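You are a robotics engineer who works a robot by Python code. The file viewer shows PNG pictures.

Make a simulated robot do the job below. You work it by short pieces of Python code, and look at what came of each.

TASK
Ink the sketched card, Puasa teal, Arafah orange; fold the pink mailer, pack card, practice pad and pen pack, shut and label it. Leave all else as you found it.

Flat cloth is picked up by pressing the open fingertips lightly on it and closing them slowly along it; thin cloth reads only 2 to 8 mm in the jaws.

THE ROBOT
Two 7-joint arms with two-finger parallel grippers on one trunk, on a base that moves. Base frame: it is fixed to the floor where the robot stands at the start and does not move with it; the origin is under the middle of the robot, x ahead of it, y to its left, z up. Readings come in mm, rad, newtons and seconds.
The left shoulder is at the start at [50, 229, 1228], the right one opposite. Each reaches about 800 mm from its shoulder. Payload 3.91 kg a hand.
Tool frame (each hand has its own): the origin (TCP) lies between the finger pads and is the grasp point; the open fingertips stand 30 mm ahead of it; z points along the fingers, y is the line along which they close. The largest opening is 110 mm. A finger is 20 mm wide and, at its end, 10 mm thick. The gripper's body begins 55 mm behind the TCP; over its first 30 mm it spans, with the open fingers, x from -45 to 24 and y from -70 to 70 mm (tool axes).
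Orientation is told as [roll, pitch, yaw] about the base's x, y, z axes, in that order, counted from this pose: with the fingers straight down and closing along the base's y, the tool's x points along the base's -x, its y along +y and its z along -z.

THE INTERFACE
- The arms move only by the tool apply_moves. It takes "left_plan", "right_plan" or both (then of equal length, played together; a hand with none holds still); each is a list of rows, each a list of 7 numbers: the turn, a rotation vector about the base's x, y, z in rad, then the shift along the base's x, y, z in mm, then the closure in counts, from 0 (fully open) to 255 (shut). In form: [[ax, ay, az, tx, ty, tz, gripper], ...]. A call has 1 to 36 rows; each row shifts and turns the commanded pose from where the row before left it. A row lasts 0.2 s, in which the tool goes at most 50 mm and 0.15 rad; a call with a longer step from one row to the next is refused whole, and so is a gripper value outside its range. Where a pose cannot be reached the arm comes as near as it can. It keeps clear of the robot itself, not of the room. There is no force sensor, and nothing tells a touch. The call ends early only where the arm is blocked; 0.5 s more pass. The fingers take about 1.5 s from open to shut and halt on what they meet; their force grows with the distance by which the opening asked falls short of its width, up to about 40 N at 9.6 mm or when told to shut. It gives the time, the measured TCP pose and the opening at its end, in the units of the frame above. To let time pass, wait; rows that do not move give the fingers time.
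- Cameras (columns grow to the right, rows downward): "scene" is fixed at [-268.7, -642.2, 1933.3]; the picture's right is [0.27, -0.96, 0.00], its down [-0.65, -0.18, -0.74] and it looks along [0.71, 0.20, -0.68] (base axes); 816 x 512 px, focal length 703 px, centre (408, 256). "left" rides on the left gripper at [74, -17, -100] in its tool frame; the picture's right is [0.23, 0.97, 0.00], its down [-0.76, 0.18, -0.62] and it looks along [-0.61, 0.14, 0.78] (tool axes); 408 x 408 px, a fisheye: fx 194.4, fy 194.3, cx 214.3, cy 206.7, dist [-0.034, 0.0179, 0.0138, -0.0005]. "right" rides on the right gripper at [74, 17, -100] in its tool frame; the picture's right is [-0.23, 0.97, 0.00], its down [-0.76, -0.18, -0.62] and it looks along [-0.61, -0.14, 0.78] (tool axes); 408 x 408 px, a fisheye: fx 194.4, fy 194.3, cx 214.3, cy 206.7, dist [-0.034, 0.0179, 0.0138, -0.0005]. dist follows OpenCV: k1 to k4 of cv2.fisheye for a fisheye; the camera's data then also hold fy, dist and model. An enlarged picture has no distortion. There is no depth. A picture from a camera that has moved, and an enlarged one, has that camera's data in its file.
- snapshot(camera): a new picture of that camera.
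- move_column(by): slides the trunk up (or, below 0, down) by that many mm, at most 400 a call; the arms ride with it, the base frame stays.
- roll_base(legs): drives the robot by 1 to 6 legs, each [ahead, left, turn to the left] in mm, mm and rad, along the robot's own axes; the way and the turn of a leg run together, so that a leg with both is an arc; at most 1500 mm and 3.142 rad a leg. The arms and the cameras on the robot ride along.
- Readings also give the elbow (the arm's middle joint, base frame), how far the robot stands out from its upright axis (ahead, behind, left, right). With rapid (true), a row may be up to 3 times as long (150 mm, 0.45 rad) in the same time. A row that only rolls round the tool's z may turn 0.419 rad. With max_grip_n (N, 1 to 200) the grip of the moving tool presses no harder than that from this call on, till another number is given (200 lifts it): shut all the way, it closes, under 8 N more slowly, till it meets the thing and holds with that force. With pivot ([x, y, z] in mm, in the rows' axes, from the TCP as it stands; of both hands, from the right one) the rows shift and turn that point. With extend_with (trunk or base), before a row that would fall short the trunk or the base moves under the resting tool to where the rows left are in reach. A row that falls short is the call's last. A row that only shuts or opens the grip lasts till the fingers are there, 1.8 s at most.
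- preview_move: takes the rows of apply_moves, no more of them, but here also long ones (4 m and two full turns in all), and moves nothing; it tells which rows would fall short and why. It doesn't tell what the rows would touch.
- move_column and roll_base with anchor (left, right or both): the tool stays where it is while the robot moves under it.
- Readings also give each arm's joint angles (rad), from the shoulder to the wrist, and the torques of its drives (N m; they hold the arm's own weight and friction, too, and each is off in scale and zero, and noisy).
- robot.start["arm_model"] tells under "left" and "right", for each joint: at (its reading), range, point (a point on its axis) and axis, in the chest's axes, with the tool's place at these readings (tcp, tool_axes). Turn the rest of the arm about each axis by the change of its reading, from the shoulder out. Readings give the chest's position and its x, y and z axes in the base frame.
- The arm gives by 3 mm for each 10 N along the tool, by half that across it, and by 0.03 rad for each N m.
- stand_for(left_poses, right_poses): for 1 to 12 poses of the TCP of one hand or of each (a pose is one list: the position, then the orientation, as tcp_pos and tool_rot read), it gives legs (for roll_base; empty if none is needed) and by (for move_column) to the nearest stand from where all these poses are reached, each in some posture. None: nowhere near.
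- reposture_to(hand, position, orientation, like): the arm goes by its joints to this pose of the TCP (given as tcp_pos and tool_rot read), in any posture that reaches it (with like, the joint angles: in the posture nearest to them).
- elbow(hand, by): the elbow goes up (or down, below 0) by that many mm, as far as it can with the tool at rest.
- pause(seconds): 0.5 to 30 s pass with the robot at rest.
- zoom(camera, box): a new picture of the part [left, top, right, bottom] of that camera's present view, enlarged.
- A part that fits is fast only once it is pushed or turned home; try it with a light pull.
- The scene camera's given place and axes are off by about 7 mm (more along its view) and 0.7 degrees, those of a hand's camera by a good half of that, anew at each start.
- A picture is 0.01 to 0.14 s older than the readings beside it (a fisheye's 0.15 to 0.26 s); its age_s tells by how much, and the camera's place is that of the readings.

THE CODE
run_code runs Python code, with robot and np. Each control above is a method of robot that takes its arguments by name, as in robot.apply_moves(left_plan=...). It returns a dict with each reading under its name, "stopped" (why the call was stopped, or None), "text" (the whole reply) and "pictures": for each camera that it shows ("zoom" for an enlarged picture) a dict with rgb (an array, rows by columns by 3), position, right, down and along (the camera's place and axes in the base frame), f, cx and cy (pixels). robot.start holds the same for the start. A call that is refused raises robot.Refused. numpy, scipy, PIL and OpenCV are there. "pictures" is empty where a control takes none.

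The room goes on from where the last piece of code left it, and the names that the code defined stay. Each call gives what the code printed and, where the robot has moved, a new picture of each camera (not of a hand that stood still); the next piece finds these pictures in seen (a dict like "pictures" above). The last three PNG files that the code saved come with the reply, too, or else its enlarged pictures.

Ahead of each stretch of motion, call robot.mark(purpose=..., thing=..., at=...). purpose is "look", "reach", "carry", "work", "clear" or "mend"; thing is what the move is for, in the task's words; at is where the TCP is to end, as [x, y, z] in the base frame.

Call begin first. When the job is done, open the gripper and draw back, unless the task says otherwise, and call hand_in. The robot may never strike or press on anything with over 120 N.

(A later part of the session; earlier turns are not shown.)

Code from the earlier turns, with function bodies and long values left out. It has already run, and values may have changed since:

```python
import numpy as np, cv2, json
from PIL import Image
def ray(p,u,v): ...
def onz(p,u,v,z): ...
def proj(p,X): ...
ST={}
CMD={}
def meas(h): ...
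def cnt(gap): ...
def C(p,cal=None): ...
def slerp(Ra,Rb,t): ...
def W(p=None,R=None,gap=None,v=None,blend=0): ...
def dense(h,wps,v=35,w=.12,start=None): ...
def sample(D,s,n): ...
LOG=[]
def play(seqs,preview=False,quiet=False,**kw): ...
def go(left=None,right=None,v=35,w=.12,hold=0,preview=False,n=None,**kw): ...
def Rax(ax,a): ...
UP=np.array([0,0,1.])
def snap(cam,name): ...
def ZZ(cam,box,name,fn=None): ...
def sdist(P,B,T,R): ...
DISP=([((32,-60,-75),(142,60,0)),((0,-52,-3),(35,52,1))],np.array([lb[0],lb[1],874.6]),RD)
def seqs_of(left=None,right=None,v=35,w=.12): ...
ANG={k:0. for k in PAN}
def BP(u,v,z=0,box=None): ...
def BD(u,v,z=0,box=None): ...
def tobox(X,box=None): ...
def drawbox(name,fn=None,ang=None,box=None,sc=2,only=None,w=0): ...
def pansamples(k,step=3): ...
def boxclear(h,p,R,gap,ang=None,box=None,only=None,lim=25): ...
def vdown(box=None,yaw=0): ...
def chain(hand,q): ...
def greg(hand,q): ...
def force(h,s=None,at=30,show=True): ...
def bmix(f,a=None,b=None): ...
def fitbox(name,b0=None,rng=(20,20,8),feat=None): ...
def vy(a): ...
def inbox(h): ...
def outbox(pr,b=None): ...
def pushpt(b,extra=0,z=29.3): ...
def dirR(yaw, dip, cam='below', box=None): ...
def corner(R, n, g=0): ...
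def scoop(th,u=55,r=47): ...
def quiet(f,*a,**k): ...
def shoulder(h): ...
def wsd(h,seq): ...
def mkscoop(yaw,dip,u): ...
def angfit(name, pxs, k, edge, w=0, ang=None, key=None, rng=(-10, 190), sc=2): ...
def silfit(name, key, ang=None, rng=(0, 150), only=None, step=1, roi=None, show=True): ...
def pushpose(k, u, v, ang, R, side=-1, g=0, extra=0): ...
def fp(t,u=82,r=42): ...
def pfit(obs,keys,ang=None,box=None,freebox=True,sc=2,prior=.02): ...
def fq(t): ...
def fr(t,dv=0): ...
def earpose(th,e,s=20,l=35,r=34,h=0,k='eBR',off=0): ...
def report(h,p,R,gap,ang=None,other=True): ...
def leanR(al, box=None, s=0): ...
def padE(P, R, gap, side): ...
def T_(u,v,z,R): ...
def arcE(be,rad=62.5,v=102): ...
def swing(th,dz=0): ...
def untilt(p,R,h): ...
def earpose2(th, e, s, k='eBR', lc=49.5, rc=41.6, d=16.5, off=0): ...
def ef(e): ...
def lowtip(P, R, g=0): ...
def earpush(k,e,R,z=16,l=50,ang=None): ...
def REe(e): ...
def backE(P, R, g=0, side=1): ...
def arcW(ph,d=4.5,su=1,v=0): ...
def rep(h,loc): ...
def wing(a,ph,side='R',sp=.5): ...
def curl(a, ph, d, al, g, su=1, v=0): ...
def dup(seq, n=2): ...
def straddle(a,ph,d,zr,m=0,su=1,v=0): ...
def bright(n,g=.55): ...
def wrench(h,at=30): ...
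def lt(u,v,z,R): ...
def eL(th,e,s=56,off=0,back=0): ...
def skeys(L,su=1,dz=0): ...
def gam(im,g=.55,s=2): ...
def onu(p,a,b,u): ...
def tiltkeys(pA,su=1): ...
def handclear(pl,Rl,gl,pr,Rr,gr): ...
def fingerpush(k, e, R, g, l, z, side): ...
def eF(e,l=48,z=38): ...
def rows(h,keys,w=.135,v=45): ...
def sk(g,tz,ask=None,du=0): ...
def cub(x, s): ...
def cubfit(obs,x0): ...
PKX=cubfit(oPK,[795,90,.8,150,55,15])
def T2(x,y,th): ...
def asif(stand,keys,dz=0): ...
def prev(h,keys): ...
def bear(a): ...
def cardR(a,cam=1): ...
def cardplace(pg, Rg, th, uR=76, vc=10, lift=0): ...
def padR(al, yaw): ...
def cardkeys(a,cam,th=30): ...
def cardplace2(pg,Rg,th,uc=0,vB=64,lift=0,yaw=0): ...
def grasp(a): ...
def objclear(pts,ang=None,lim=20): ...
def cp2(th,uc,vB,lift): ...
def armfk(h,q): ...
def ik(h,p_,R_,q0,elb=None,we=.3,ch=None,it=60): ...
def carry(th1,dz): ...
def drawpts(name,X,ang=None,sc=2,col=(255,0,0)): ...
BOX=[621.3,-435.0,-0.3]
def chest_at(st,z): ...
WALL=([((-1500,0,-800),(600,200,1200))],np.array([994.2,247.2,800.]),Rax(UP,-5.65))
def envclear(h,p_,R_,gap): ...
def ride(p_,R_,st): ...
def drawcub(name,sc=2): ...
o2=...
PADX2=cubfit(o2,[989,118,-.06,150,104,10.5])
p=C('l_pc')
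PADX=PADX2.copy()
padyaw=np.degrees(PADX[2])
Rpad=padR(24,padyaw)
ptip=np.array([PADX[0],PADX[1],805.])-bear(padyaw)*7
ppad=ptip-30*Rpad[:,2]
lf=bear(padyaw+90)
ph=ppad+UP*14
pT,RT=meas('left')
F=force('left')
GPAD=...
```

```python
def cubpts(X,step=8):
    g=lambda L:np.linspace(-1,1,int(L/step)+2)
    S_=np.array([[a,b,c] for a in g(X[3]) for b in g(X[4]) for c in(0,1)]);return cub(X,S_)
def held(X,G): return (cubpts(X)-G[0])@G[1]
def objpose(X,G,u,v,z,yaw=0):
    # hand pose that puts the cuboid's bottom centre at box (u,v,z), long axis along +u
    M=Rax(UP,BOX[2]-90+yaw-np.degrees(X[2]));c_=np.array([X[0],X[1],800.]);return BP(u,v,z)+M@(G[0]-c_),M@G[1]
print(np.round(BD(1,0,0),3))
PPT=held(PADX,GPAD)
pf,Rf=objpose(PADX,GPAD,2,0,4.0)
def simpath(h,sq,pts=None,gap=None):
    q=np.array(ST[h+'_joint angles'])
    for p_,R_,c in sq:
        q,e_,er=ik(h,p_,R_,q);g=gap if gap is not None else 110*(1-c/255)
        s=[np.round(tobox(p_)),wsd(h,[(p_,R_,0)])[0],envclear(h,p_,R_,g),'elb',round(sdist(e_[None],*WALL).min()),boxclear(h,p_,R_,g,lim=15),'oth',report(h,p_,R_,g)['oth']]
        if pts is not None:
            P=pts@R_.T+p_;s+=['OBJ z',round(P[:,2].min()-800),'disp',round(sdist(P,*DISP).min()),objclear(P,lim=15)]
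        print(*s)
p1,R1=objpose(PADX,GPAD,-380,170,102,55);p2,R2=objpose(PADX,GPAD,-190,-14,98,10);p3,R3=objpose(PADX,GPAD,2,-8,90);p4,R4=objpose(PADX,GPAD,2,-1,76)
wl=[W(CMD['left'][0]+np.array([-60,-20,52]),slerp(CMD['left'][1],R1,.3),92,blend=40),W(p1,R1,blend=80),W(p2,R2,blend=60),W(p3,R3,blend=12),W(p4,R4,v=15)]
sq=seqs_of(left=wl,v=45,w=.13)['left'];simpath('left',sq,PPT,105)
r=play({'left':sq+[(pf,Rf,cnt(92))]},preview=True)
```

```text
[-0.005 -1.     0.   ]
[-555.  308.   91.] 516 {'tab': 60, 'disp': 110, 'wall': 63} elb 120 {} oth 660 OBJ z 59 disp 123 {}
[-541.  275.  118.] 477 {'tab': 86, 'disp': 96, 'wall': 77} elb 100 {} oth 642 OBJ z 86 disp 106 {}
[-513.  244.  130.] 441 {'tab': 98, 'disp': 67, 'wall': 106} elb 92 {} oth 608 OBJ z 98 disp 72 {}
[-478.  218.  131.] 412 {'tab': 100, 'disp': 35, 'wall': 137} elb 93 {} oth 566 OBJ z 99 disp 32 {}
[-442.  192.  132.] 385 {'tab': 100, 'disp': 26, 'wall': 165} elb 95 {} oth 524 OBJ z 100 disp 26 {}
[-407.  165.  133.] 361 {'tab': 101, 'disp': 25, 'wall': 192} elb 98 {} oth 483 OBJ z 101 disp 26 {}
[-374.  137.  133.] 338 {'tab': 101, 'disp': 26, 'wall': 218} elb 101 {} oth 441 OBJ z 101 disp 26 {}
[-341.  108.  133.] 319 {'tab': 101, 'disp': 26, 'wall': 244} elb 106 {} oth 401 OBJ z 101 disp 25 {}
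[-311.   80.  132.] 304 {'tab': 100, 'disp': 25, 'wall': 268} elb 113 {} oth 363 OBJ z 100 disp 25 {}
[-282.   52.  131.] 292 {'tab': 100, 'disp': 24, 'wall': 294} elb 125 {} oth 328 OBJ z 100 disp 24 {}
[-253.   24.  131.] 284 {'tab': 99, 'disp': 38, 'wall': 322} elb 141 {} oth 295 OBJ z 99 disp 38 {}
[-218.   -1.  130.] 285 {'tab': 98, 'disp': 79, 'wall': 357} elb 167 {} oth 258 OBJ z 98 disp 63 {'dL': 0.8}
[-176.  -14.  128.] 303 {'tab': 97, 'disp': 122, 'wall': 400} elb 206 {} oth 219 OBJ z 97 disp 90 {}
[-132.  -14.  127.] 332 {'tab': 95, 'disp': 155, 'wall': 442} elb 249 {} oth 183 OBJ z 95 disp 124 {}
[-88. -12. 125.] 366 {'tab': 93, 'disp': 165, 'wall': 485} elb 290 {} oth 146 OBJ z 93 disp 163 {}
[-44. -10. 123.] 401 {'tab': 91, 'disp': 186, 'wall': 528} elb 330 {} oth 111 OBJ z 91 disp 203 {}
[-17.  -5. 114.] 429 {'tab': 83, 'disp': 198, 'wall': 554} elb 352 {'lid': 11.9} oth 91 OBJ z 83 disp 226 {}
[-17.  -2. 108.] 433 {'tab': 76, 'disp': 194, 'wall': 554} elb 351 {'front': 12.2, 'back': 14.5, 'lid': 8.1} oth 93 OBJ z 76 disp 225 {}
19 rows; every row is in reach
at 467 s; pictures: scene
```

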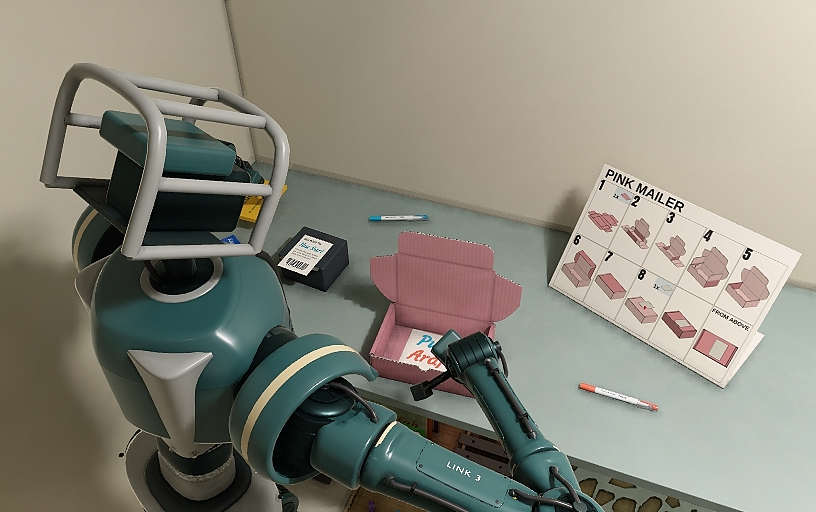

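```python
p1,R1=objpose(PADX,GPAD,-395,150,102,48);p2,R2=objpose(PADX,GPAD,-250,-20,98,3);p3,R3=objpose(PADX,GPAD,2,-10,90)
wl=[W(CMD['left'][0]+np.array([-60,-20,52]),slerp(CMD['left'][1],R1,.3),92,blend=40),W(p1,R1,blend=80),W(p2,R2,blend=60),W(p3,R3,blend=12),W(p4,R4,v=15)]
sq=seqs_of(left=wl,v=45,w=.13)['left']
m=min(min(list(objclear(PPT@R_.T+p_,lim=30).values())+list(boxclear('left',p_,R_,105,lim=30).values())+[30]) for p_,R_,c in sq[:-1]);print('min clearance',m,min(wsd('left',sq)))
r=play({'left':sq+[(pf,Rf,cnt(92))]},preview=True)
if 'every row' in r['text'] and m>9:
    r=play({'left':sq})
    snap('left','l_p7');snap('right','r_p7');pT,RT=meas('left')
    PC=(cub(PADX,[(1,1,1),(1,-1,1),(-1,-1,1),(-1,1,1)])-GPAD[0])@GPAD[1]
    Image.fromarray(drawpts('l_p7',PC@RT.T+pT)).save('a.png')
    ZZ('scene',[355,260,535,410],'s_z');Image.fromarray(drawpts('s_z',PC@RT.T+pT,sc=1)).save('b.png')
```

```text
min clearance 12.6 268
20 rows; every row is in reach
t=471.0 stop=None base=[228.1, -181.8, -0.527] chest_z=1238
 l p=[ 621.6 -417.7  907.5] rpy=[0.009, -0.42, -1.577] gap=104.3  err=[ 1.8  0.7 -0.2] rerr=[-0.001 -0.004 -0.002] q=[ 0.54  0.16 -0.75  1.7   0.59 -1.56 -0.19] elbow=[555. -65. 980.]
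 r p=[ 463.6 -520.1  996.7] rpy=[0.457, -0.379, -0.609] gap=29.9  err=[ 1.4  0.7 -1.2] rerr=[ 0.001 -0.001  0.002] q=[ 1.23  1.24 -1.54  2.37  1.08 -0.89  1.22] elbow=[ 110. -710. 1198.]
at 471 s; pictures: scene, left, a.png, b.png
```

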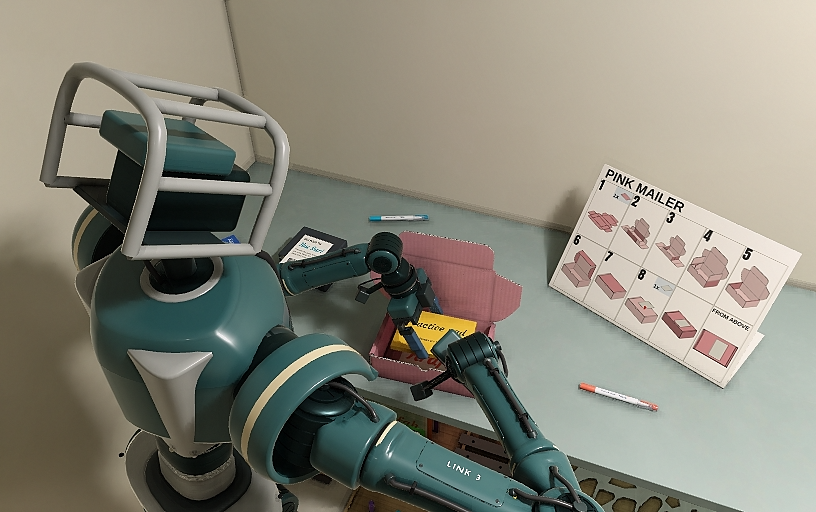

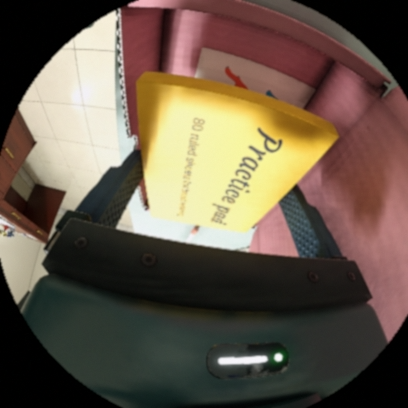

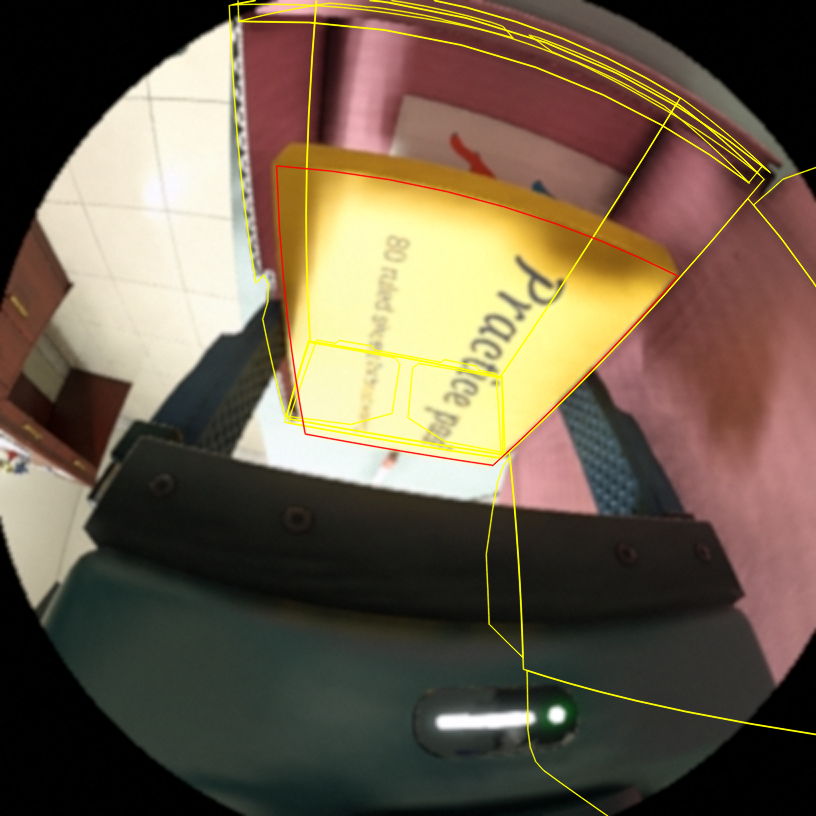

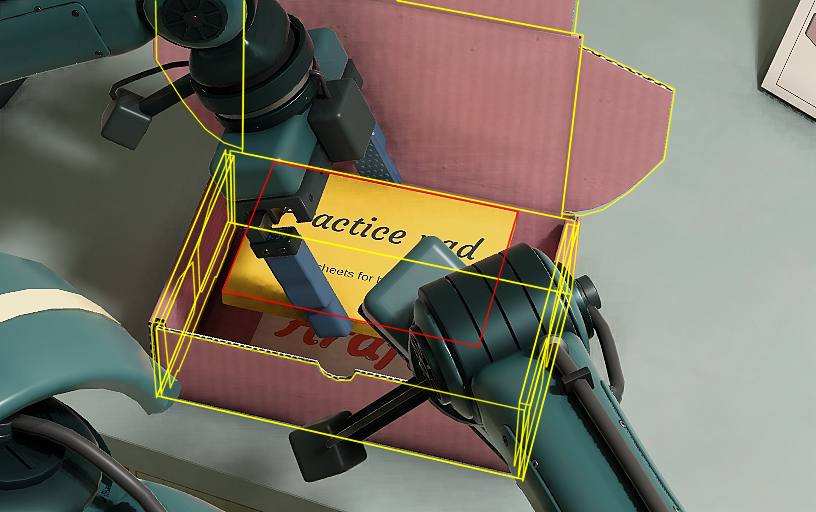

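```python
ZZ('left',[95,5,175,150],'z1');ZZ('left',[320,60,408,160],'z2')
Image.fromarray(drawbox('z1',None,ANG,only=['front','base','back'])).save('a.png');Image.fromarray(drawbox('z2',None,ANG,only=['front','base','back','lid','iL'])).save('b.png')
```

```text
at 471 s; pictures: a.png, b.png
```

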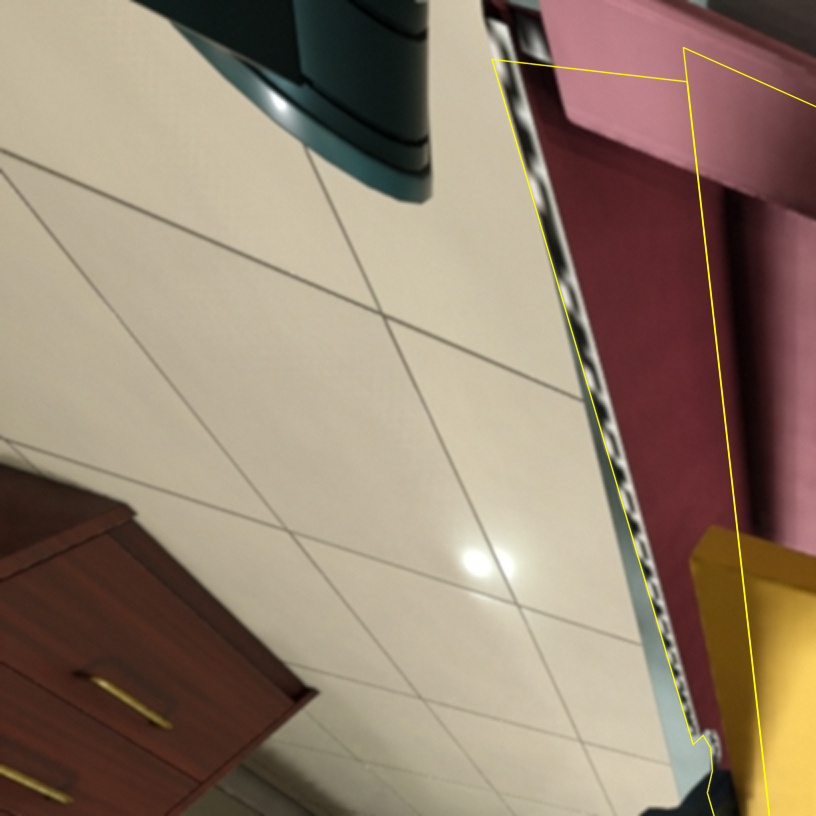

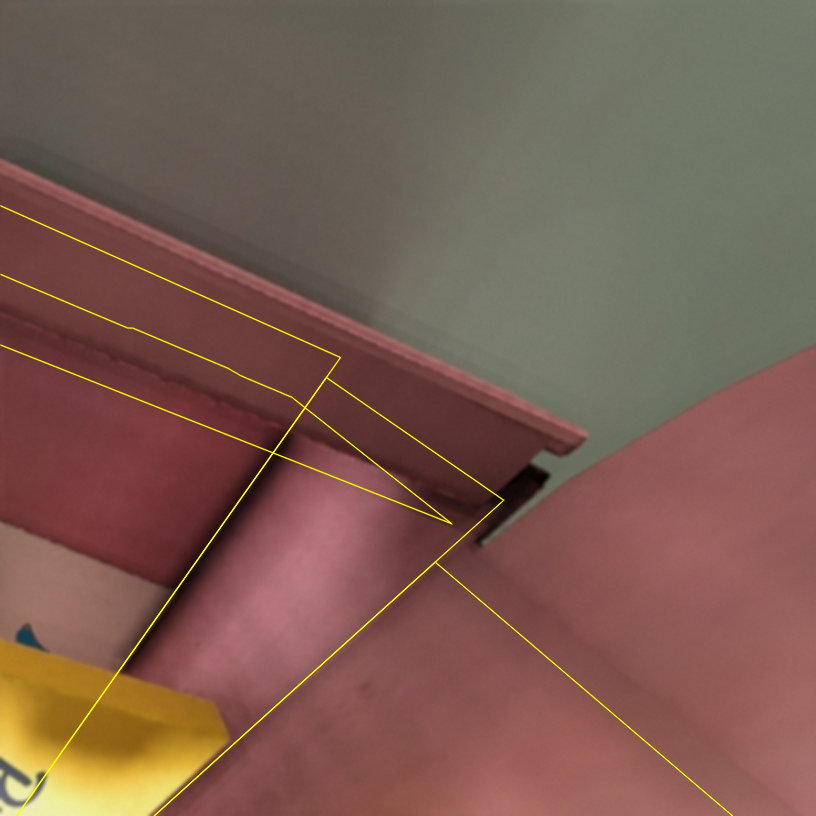

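```python
for n,a,b,z in (('z1',512,25,865.7),('z1',590,330,865.7),('z1',700,730,865.7),('z2',470,548,866.7),('z2',240,750,866.7),('z2',548,476,866.7),('z2',588,437,868),('z1',724,190,803),('z1',752,525,803),('z2',270,440,803),('z2',125,660,803)):
    print(n,np.round(tobox(onz(C(n),a/2,b/2,z)),1))
print(np.round(tobox(C('z1')['T']),1),np.round(tobox(meas('left')[0]),1))
```

```text
z1 [-110.4  -68.8   65.7]
z1 [-90.4 -69.3  65.7]
z1 [-17.7 -68.7  65.7]
z2 [-102.7   76.    66.7]
z2 [-61.7  76.   66.7]
z2 [-111.3   75.5   66.7]
z2 [-115.2   73.7   68. ]
z1 [-99.  -66.1   3. ]
z1 [-44.5 -66.3   3. ]
z2 [-97.8  67.9   3. ]
z2 [-45.2  70.1   3. ]
[-17.4  -0.4 107.7] [-17.3   0.2 107.5]
at 471 s; pictures: none, as the robot has not moved
```

```python
def op(z,v=.8): return objpose(PADX,GPAD,0,v,z)
r=go(left=[W(*op(66),92,v=14,blend=3),W(*op(34),92,v=16)],v=16);F=force('left');print(np.round(tobox(meas('left')[0]),1))
if F[2]<4 and abs(meas('left')[0][2]-CMD['left'][0][2])<2.5:
    r=go(left=[W(*op(10),92,v=16,blend=2),W(*op(3.2),92,v=6)],v=16);F=force('left');print(np.round(tobox(meas('left')[0]),1))
    snap('left','l_p8');Image.fromarray(drawbox('l_p8',None,ANG)).save('a.png')
    ZZ('scene',[355,260,535,410],'s_z');drawbox('s_z','b.png',ANG,sc=1)
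```

```text
t=472.1 stop=None base=[228.1, -181.8, -0.527] chest_z=1238
 l p=[ 622.4 -417.5  865.4] rpy=[0.008, -0.42, -1.577] gap=104.3  err=[ 0.8 -1.1 -0.3] rerr=[-0.001 -0.003 -0.003] q=[ 0.5   0.17 -0.78  1.61  0.56 -1.44 -0.23] elbow=[546. -58. 976.]
 r p=[ 463.5 -520.3  996.7] rpy=[0.455, -0.381, -0.611] gap=29.9  err=[ 1.3  0.5 -1.2] rerr=[-0.002 -0.001 -0.   ] q=[ 1.23  1.24 -1.54  2.37  1.08 -0.89  1.22] elbow=[ 110. -710. 1198.]
left force on hand (box u,v,z) [ 0.3 -1.4 -1.1] dtau [ 3.23  1.51  0.13 -0.61  0.01  0.13 -0.02]
[-17.5   1.   65.4]
t=472.9 stop=None base=[228.1, -181.8, -0.527] chest_z=1238
 l p=[ 621.9 -417.1  835.9] rpy=[0.008, -0.42, -1.577] gap=104.3  err=[ 0.3 -0.7  1. ] rerr=[-0.001 -0.003 -0.003] q=[ 0.47  0.16 -0.79  1.54  0.55 -1.36 -0.26] elbow=[540. -53. 970.]
 r p=[ 463.5 -520.1  996.8] rpy=[0.455, -0.381, -0.611] gap=29.9  err=[ 1.3  0.7 -1.1] rerr=[-0.002 -0.001 -0.   ] q=[ 1.23  1.24 -1.54  2.37  1.08 -0.89  1.22] elbow=[ 110. -710. 1198.]
left force on hand (box u,v,z) [-0.1 -1.2  0.7] dtau [ 2.16  1.75 -0.51 -0.8  -0.04  0.07 -0.  ]
[-17.9   0.5  35.9]
at 473 s; pictures: scene, left, a.png, b.png
```

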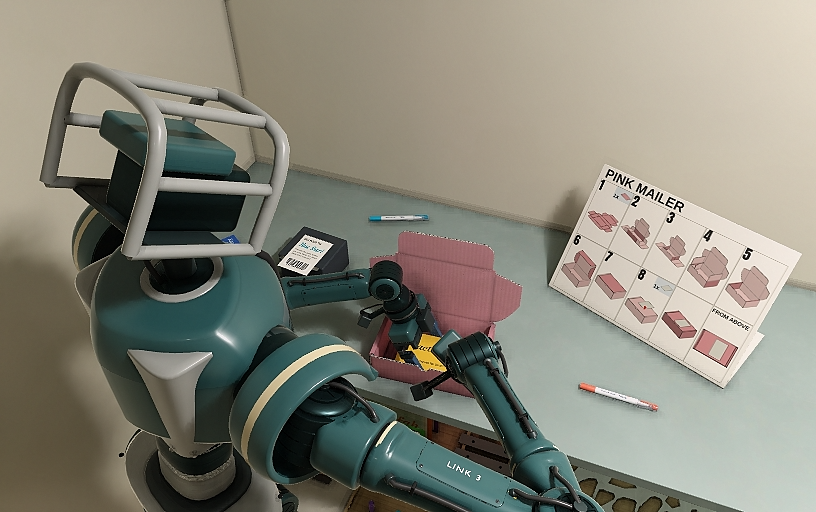

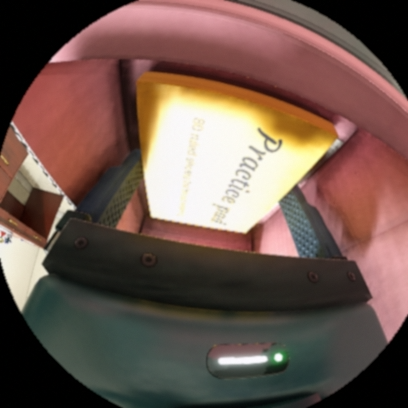

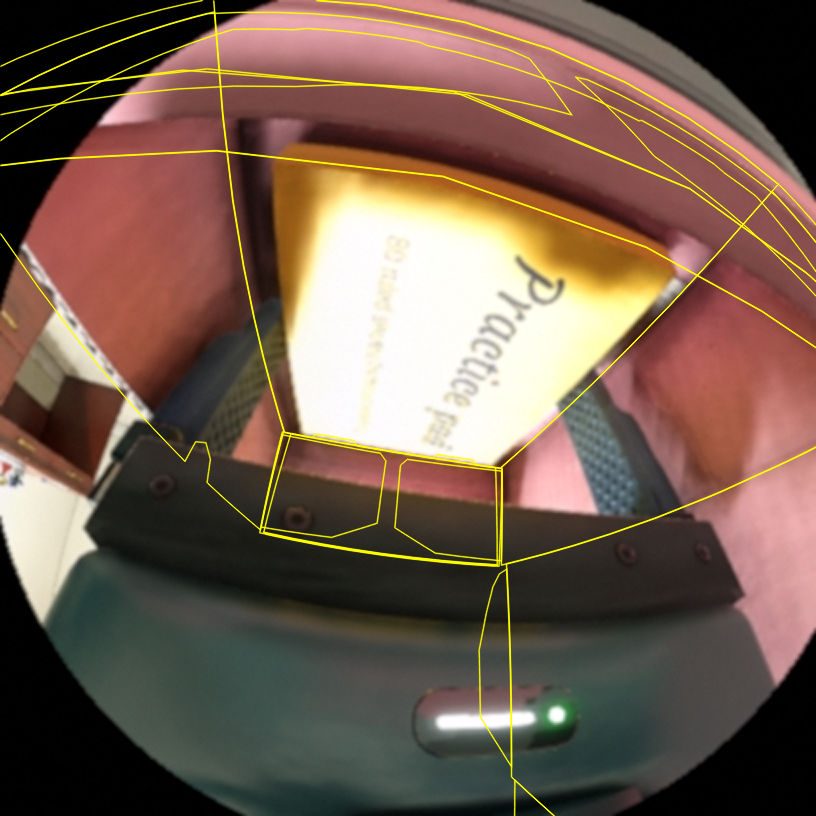

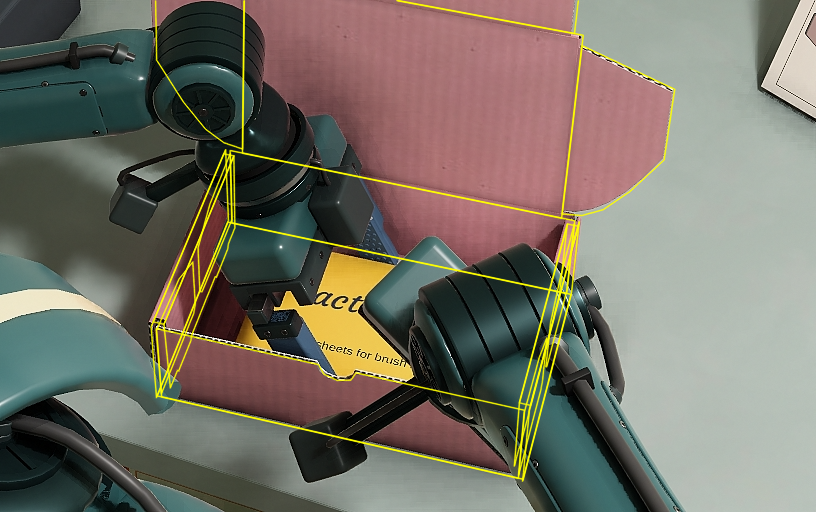

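```python
PKX[2]=np.radians(230.5);pkyaw=230.5
Rpk=padR(0,pkyaw);ppk=np.array([PKX[0],PKX[1],803.+30])
pl,Rl,_=CMD['left']
ko=[(pl,Rl,cnt(108.5)),(pl+UP*5,Rl,cnt(108.5)),(pl+UP*20,Rl,cnt(108.5))]
wl=[W(pl+UP*92+BD(0,-1,0)*2,Rl,76,v=30,blend=22),W(BP(-230,-8,135),slerp(Rl,Rpk,.35),76,blend=70),W(ppk+np.array([-25,-45,98]),slerp(Rl,Rpk,.95),76,blend=35),W(ppk+UP*42,Rpk,76,v=28)]
D_,s_=dense('left',wl,45,.13,start=ko[-1]);sq=sample(D_,s_,int(np.ceil(s_[-1]))+1)
simpath('left',ko+sq)
r=play({'left':ko+sq+[(ppk,Rpk,cnt(76))]},preview=True)
```

```text
[-19.   0.  35.] 464 {'tab': 3, 'disp': 167, 'wall': 551} elb 343 {'base': 0.8, 'front': 0.2, 'back': 0.2, 'lid': -0.0} oth 111
[-19.   0.  40.] 462 {'tab': 8, 'disp': 168, 'wall': 551} elb 344 {'base': 5.2, 'front': 0.3, 'back': 0.3, 'lid': 0.5} oth 110
[-19.   0.  55.] 455 {'tab': 23, 'disp': 173, 'wall': 551} elb 345 {'front': 0.4, 'back': 0.7, 'lid': 1.3} oth 105
[-19.  -0.  70.] 448 {'tab': 38, 'disp': 178, 'wall': 551} elb 346 {'lid': 15.0} oth 100
[-19.  -1. 100.] 435 {'tab': 68, 'disp': 189, 'wall': 552} elb 350 {} oth 94
[-35.  -2. 127.] 414 {'tab': 95, 'disp': 188, 'wall': 536} elb 343 {} oth 109
[-80.  -4. 129.] 384 {'tab': 97, 'disp': 161, 'wall': 494} elb 306 {} oth 147
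[-125.   -5.  131.] 355 {'tab': 98, 'disp': 142, 'wall': 451} elb 267 {} oth 186
[-169.   -6.  133.] 329 {'tab': 100, 'disp': 135, 'wall': 408} elb 227 {} oth 224
[-214.   -1.  134.] 311 {'tab': 101, 'disp': 110, 'wall': 364} elb 185 {} oth 266
[-257.   12.  134.] 305 {'tab': 101, 'disp': 70, 'wall': 323} elb 147 {} oth 310
[-297.   32.  134.] 311 {'tab': 101, 'disp': 36, 'wall': 284} elb 115 {} oth 356
[-335.   56.  133.] 324 {'tab': 100, 'disp': 28, 'wall': 248} elb 90 {} oth 401
[-374.   79.  133.] 341 {'tab': 100, 'disp': 27, 'wall': 212} elb 71 {} oth 446
[-412.  102.  132.] 361 {'tab': 100, 'disp': 27, 'wall': 176} elb 56 {} oth 488
[-450.  125.  132.] 384 {'tab': 100, 'disp': 31, 'wall': 141} elb 47 {} oth 527
[-484.  146.  124.] 407 {'tab': 94, 'disp': 52, 'wall': 110} elb 43 {} oth 561
[-506.  158.  106.] 427 {'tab': 76, 'disp': 71, 'wall': 90} elb 44 {} oth 583
[-523.  167.   85.] 445 {'tab': 55, 'disp': 86, 'wall': 74} elb 47 {} oth 601
[-531.  172.   75.] 455 {'tab': 45, 'disp': 94, 'wall': 66} elb 50 {} oth 610
21 rows; every row is in reach
at 473 s; pictures: scene
```

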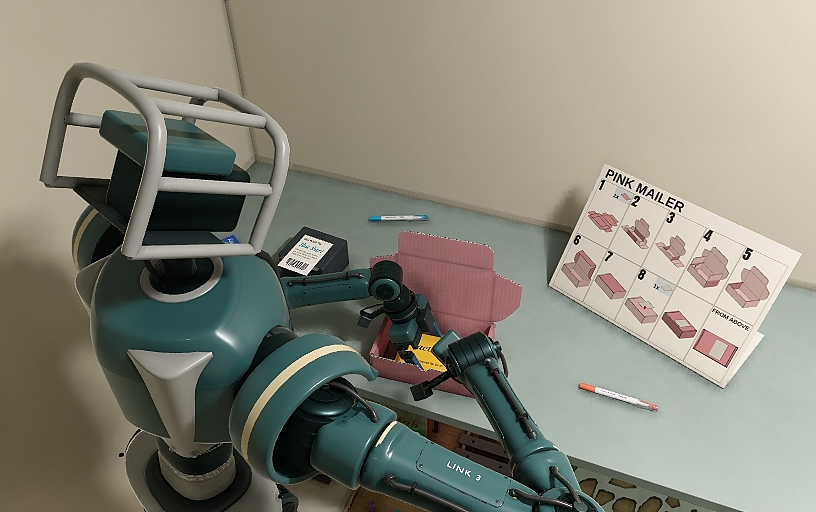

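```python
def packpath(yaw,al):
    Rpk=padR(al,yaw);ppk=np.array([PKX[0],PKX[1],803.+10*np.sin(np.radians(abs(al)))])-30*Rpk[:,2]
    wl=[W(pl+UP*92+BD(0,-1,0)*2,Rl,76,v=30,blend=22),W(BP(-210,-14,135),slerp(Rl,Rpk,.25),76,blend=70),W(ppk+np.array([-35,-45,98]),slerp(Rl,Rpk,.88),76,blend=35),W(ppk+UP*42,Rpk,76,v=28)]
    D_,s_=dense('left',wl,45,.14,start=ko[-1]);return sample(D_,s_,int(np.ceil(s_[-1]))+1),ppk,Rpk
for yaw,al in ((50.5,10),(230.5,-10)):
    sq,ppk,Rpk=packpath(yaw,al);q=np.array(ST['left_joint angles']);o=[]
    for p_,R_,c in sq:
        q,e_,er=ik('left',p_,R_,q);o.append(round(sdist(e_[None],*WALL).min()))
    print(yaw,al,len(sq),o,np.round(q,2),min(wsd('left',sq)),prev('left',sq+[(ppk,Rpk,cnt(76))])[:150])
# how well did this prediction do on the pad's carry?
print([ (round(s['clock'],1),s['left_elbow']) for s,c in LOG[-6:]])
```

```text
50.5 10 22 [346, 350, 346, 314, 281, 249, 223, 203, 187, 177, 170, 165, 162, 160, 159, 159, 160, 160, 161, 164, 168, 170] [ 0.    0.55  0.42  1.72  0.37 -1.84  1.08] 268 every row is in reach
230.5 -10 17 [346, 350, 343, 307, 270, 230, 191, 154, 123, 96, 74, 56, 44, 40, 42, 45, 47] [-0.12  1.32 -0.22  1.72  1.08 -1.29 -1.47] 302 every row is in reach
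[(464.9, [592.5, 123.6, 1045.3]), (465.7, [592.5, 123.6, 1045.3]), (466.8, [572.0, 155.4, 1046.7]), (471.0, [555.2, -65.1, 979.9]), (472.1, [546.3, -58.1, 976.0]), (472.9, [540.2, -52.9, 969.9])]
at 473 s; pictures: scene
```

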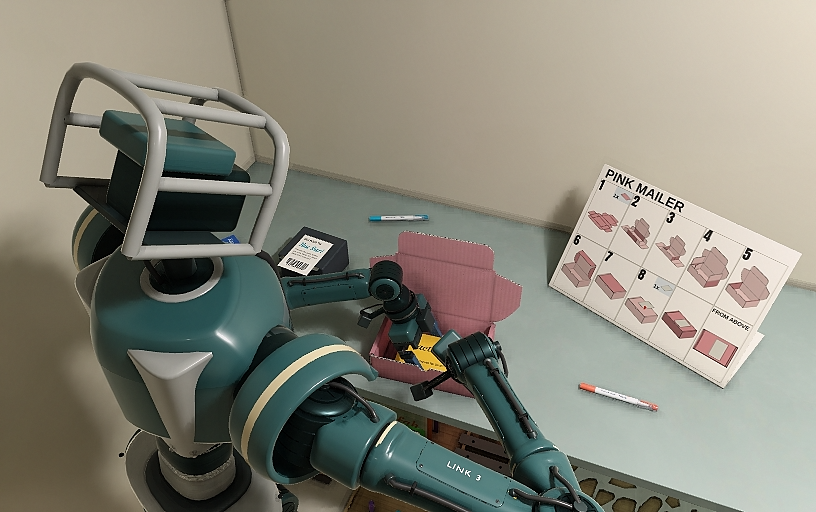

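```python
PKX[2]=np.radians(50.5)
sq,ppk,Rpk=packpath(50.5,14)
m=[min(list(boxclear('left',p_,R_,76,lim=30).values())+[30]+list(envclear('left',p_,R_,76).values())) for p_,R_,c in sq];print(m)
t=prev('left',ko+sq+[(ppk,Rpk,cnt(76))]);print(t)
if 'every row' in t and min(m[1:])>12:
    robot.mark(purpose='clear',thing='practice pad',at=[float(x) for x in sq[2][0]])
    r=play({'left':ko+sq[:3]},quiet=True,max_grip_n=200);snap('left','l_p9')
    robot.mark(purpose='reach',thing='pen pack',at=[float(x) for x in ppk])
    r=play({'left':sq[3:]})
    snap('left','l_q1');Image.fromarray(drawcub('l_q1')).save('a.png')
    ZZ('scene',[355,260,535,410],'s_z');drawbox('s_z','b.png',ANG,sc=1)
```

```text
[14.8, 18.6, 24.7, 27.9, 30, 30, 30, 30, 30, 30, 30, 30, 30, 30, 30, 28, 27, 30, 30, 30, 30, 30]
every row is in reach
t=479.0 stop=None base=[228.1, -181.8, -0.527] chest_z=1238
 l p=[793.4  89.6 875.1] rpy=[0.003, -0.244, 0.889] gap=76.3  err=[ 2.3  0.1 -1.4] rerr=[0.002 0.002 0.008] q=[ 0.01  0.49  0.42  1.76  0.25 -1.83  1.06] elbow=[486. 112. 968.]
 r p=[ 463.6 -520.2  996.7] rpy=[0.455, -0.381, -0.611] gap=29.9  err=[ 1.4  0.6 -1.2] rerr=[-0.002 -0.001 -0.   ] q=[ 1.23  1.24 -1.54  2.37  1.08 -0.89  1.22] elbow=[ 110. -710. 1198.]
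at 479 s; pictures: scene, left, a.png, b.png
```

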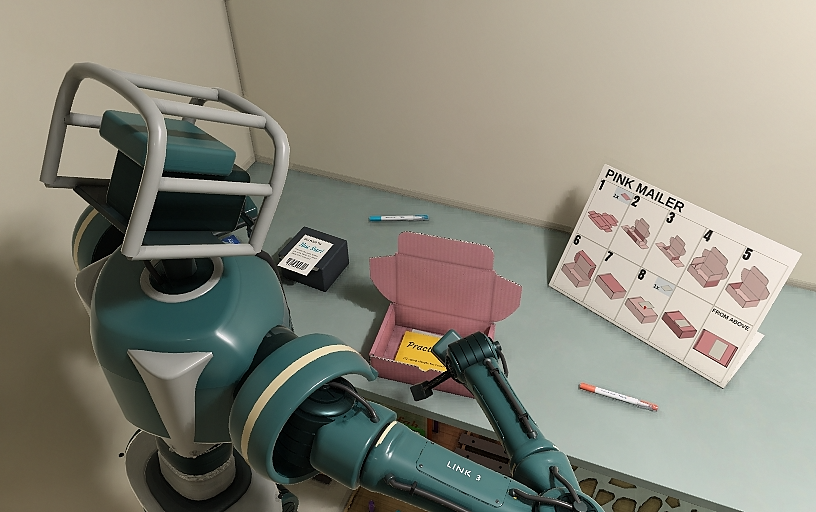

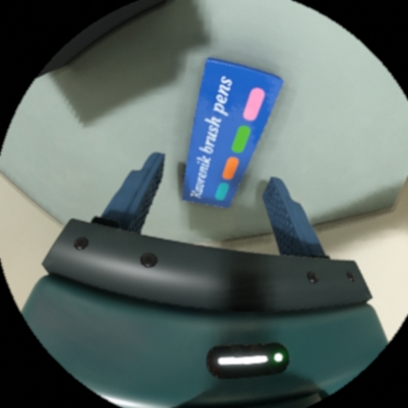

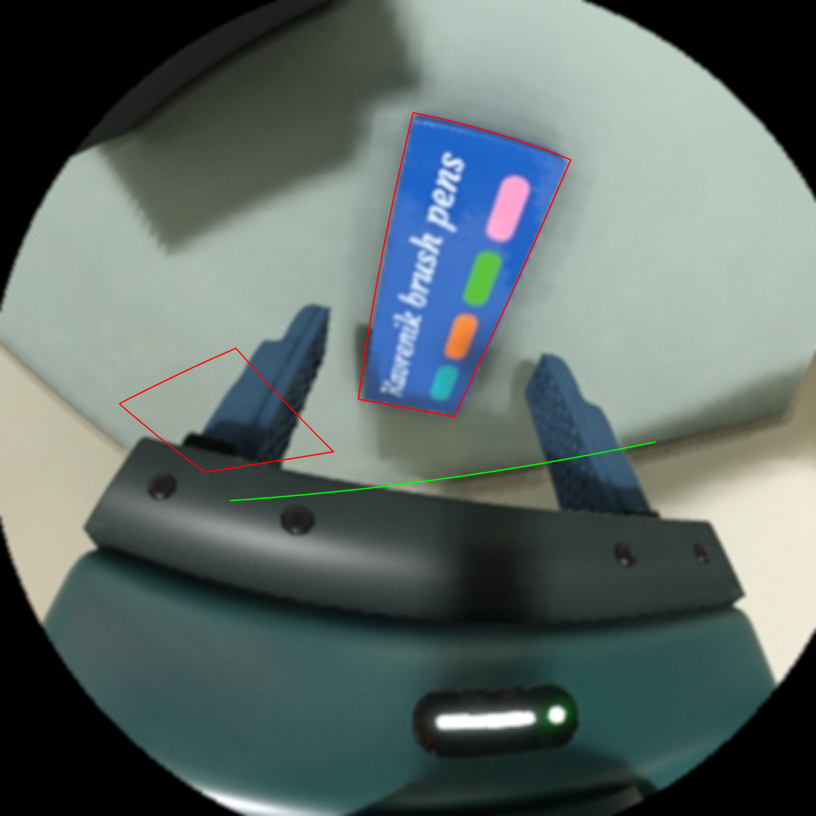

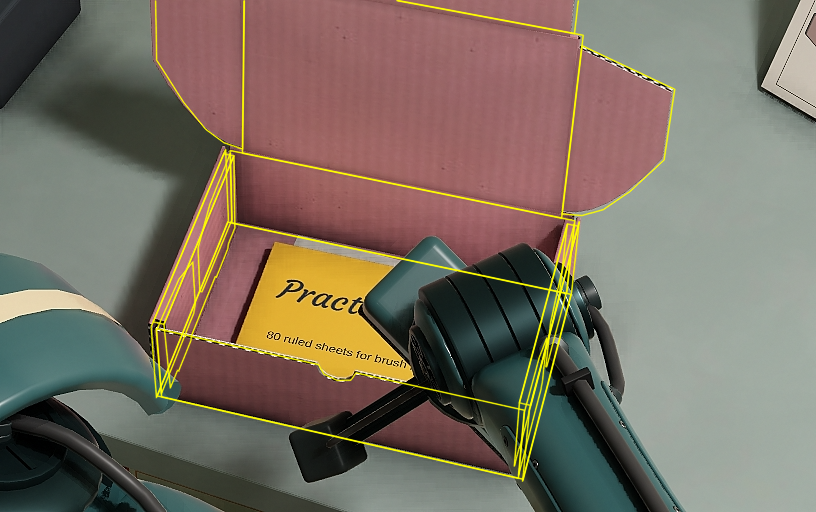

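```python
tg=ppk+np.array([-1,0,0.])
print(envclear('left',tg,Rpk,76))
r=go(left=[W(tg+UP*8,Rpk,72,v=22,blend=3),W(tg,Rpk,66,v=10)],v=22,quiet=True)
r=play({'left':[(tg,Rpk,cnt(44))]},max_grip_n=20);GPK=meas('left');print(ST['left_finger_gap'])
snap('left','l_q2');Image.fromarray(drawcub('l_q2')).save('a.png')
off=(GPK[0]+30*GPK[1][:,2]-np.r_[PKX[:2],0])@bear(140.5);PKX[:2]+=off*bear(140.5)[:2];print(off)
KPT=held(PKX,GPK)
def ok_(u,v,z,yaw=0): return objpose(PKX,GPK,u,v,z,yaw)
pf,Rf=ok_(0,13,14.6)
wl=[W(GPK[0]+np.array([-10,-5,100]),slerp(GPK[1],ok_(0,0,0,100)[1],.3),44,v=34,blend=45),W(*ok_(-370,90,100,80),blend=80),W(*ok_(-215,-10,96,14),blend=60),W(*ok_(0,6,86),blend=25),W(*ok_(0,13,30),v=26,blend=3),W(pf,Rf,v=8)]
sq=seqs_of(left=wl,v=45,w=.14)['left'];simpath('left',sq,KPT,55)
r=play({'left':sq},preview=True)
```

```text
{'tab': 3, 'disp': 21, 'wall': 121}
t=481.2 stop=None base=[228.1, -181.8, -0.527] chest_z=1238
 l p=[791.3  89.1 833.6] rpy=[0.006, -0.245, 0.878] gap=53.7  err=[ 1.2 -0.4 -0.9] rerr=[ 0.004  0.004 -0.002] q=[-0.02  0.46  0.39  1.67  0.22 -1.7   1.05] elbow=[472. 109. 964.]
 r p=[ 463.5 -520.2  996.7] rpy=[0.455, -0.381, -0.611] gap=29.9  err=[ 1.3  0.6 -1.2] rerr=[-0.002 -0.001 -0.   ] q=[ 1.23  1.24 -1.54  2.37  1.08 -0.89  1.22] elbow=[ 110. -710. 1198.]
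53.7
-0.2550587492920676
[-524.  165.   51.] 426 {'tab': 20, 'disp': 37, 'wall': 120} elb 185 {} oth 520 OBJ z 17 disp 53 {}
[-523.  162.   85.] 407 {'tab': 53, 'disp': 71, 'wall': 120} elb 175 {} oth 516 OBJ z 51 disp 54 {}
[-514.  155.  117.] 385 {'tab': 86, 'disp': 83, 'wall': 126} elb 167 {} oth 507 OBJ z 84 disp 51 {}
[-495.  145.  132.] 365 {'tab': 100, 'disp': 65, 'wall': 144} elb 163 {} oth 487 OBJ z 98 disp 44 {}
[-471.  133.  134.] 348 {'tab': 102, 'disp': 42, 'wall': 167} elb 163 {} oth 467 OBJ z 100 disp 38 {}
[-447.  121.  134.] 334 {'tab': 102, 'disp': 29, 'wall': 193} elb 163 {} oth 449 OBJ z 100 disp 29 {}
[-423.  108.  134.] 321 {'tab': 102, 'disp': 26, 'wall': 219} elb 163 {} oth 435 OBJ z 100 disp 24 {}
[-400.   97.  133.] 311 {'tab': 102, 'disp': 28, 'wall': 245} elb 162 {} oth 424 OBJ z 100 disp 24 {}
[-379.   85.  133.] 302 {'tab': 101, 'disp': 31, 'wall': 265} elb 162 {} oth 410 OBJ z 100 disp 24 {}
[-358.   73.  133.] 295 {'tab': 101, 'disp': 33, 'wall': 280} elb 163 {} oth 392 OBJ z 99 disp 24 {}
[-339.   61.  133.] 289 {'tab': 101, 'disp': 34, 'wall': 295} elb 164 {} oth 377 OBJ z 99 disp 23 {}
[-320.   50.  132.] 286 {'tab': 100, 'disp': 35, 'wall': 308} elb 166 {} oth 357 OBJ z 99 disp 23 {}
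[-302.   39.  132.] 283 {'tab': 100, 'disp': 37, 'wall': 318} elb 169 {} oth 334 OBJ z 98 disp 24 {}
[-284.   27.  131.] 282 {'tab': 100, 'disp': 41, 'wall': 330} elb 174 {} oth 312 OBJ z 98 disp 40 {}
[-266.   16.  131.] 283 {'tab': 99, 'disp': 54, 'wall': 345} elb 181 {} oth 291 OBJ z 97 disp 61 {}
[-244.    5.  130.] 288 {'tab': 98, 'disp': 71, 'wall': 359} elb 192 {} oth 270 OBJ z 96 disp 80 {}
[-215.   -4.  129.] 300 {'tab': 97, 'disp': 97, 'wall': 381} elb 213 {} oth 243 OBJ z 95 disp 94 {}
[-173.   -8.  127.] 326 {'tab': 96, 'disp': 133, 'wall': 418} elb 250 {} oth 207 OBJ z 94 disp 106 {}
[-128.   -4.  125.] 360 {'tab': 93, 'disp': 165, 'wall': 461} elb 289 {} oth 170 OBJ z 92 disp 130 {}
[-84.  -1. 123.] 396 {'tab': 91, 'disp': 177, 'wall': 503} elb 328 {} oth 135 OBJ z 90 disp 164 {}
[-40.   3. 121.] 433 {'tab': 89, 'disp': 198, 'wall': 546} elb 365 {} oth 103 OBJ z 88 disp 203 {}
[ -9.   7. 105.] 465 {'tab': 74, 'disp': 210, 'wall': 576} elb 389 {'lid': 11.5} oth 85 OBJ z 72 disp 228 {}
[-7. 11. 80.] 477 {'tab': 48, 'disp': 200, 'wall': 577} elb 387 {'lid': 5.7} oth 89 OBJ z 46 disp 228 {}
[-7. 13. 60.] 486 {'tab': 28, 'disp': 194, 'wall': 577} elb 385 {'back': 14.9, 'lid': 1.8} oth 94 OBJ z 26 disp 228 {}
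[-7. 13. 52.] 489 {'tab': 20, 'disp': 192, 'wall': 577} elb 384 {'back': 14.7, 'lid': 0.9} oth 95 OBJ z 19 disp 228 {'base': 14.1}
[-7. 13. 48.] 491 {'tab': 16, 'disp': 191, 'wall': 577} elb 384 {'base': 13.6, 'back': 14.7, 'lid': 0.4} oth 96 OBJ z 15 disp 228 {'base': 10.1}
26 rows; every row is in reach
at 481 s; pictures: scene, left, a.png
```

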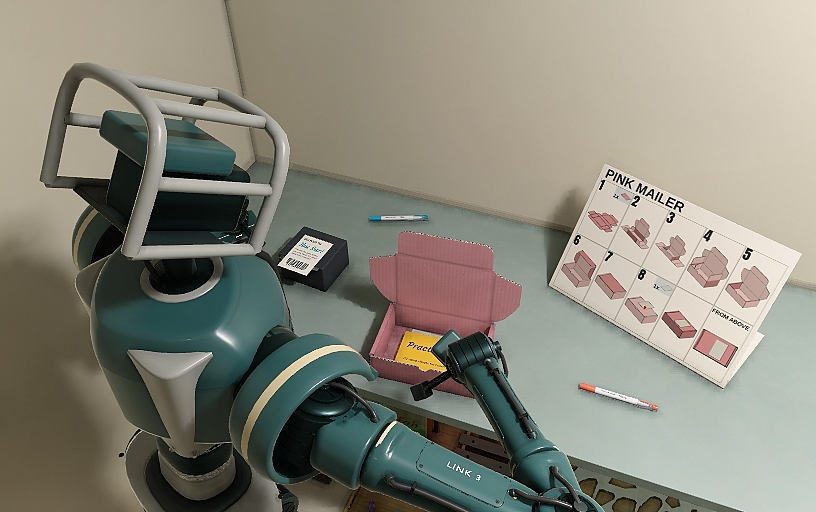

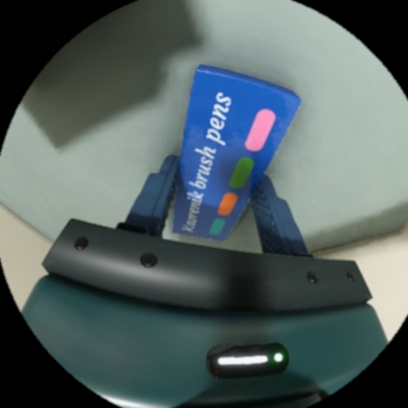

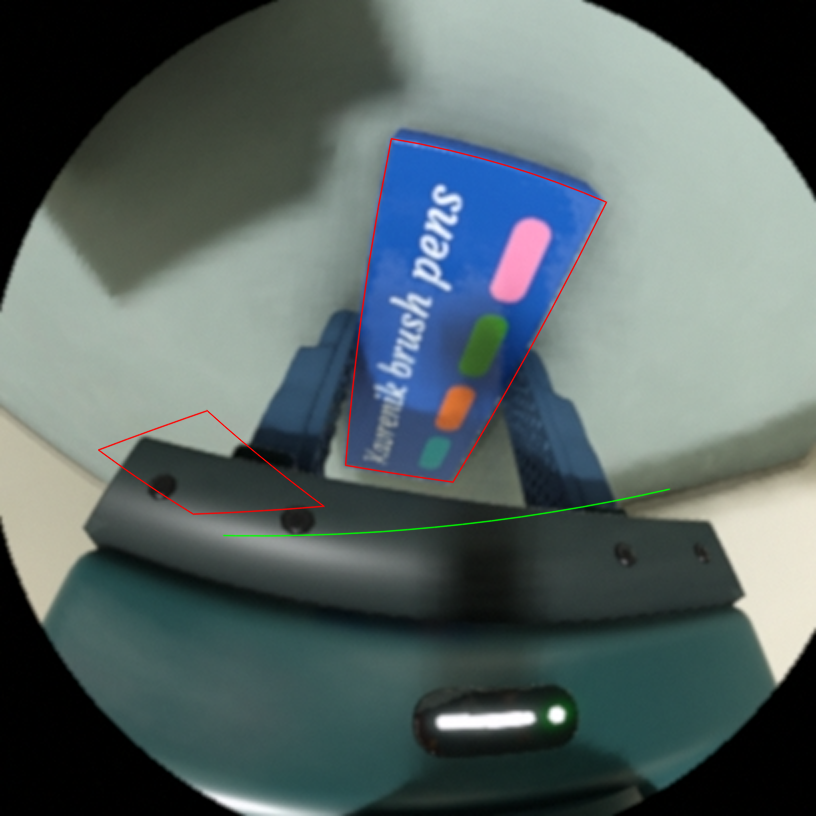

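```python
robot.mark(purpose='carry',thing='pen pack',at=[float(x) for x in pf])
r=play({'left':sq});force('left');print(np.round(tobox(meas('left')[0]),1))
snap('left','l_q3');drawbox('l_q3','a.png',ANG)
ZZ('scene',[355,220,535,410],'s_z');drawbox('s_z','b.png',ANG,sc=1)
Image.fromarray(C('s_above')['rgb']).save('c.png')
```

```text
t=486.7 stop=None base=[228.1, -181.8, -0.527] chest_z=1238
 l p=[ 634.5 -429.1  849.5] rpy=[0.005, -0.244, -1.58] gap=53.8  err=[ 0.3 -1.5  1.3] rerr=[ 0.001  0.001 -0.001] q=[ 0.66  0.13 -0.92  1.4   0.63 -1.49 -0.18] elbow=[ 574.  -92. 1002.]
 r p=[ 463.5 -520.2  996.8] rpy=[0.455, -0.381, -0.611] gap=29.9  err=[ 1.3  0.6 -1.1] rerr=[-0.002 -0.001 -0.   ] q=[ 1.23  1.24 -1.54  2.37  1.08 -0.89  1.22] elbow=[ 110. -710. 1198.]
left force on hand (box u,v,z) [-0.9 -1.2  2.3] dtau [ 2.21  0.98 -0.75 -1.87  0.08  0.11 -0.08]
[-6.  13.2 49.5]
at 487 s; pictures: scene, left, a.png, b.png, c.png
```

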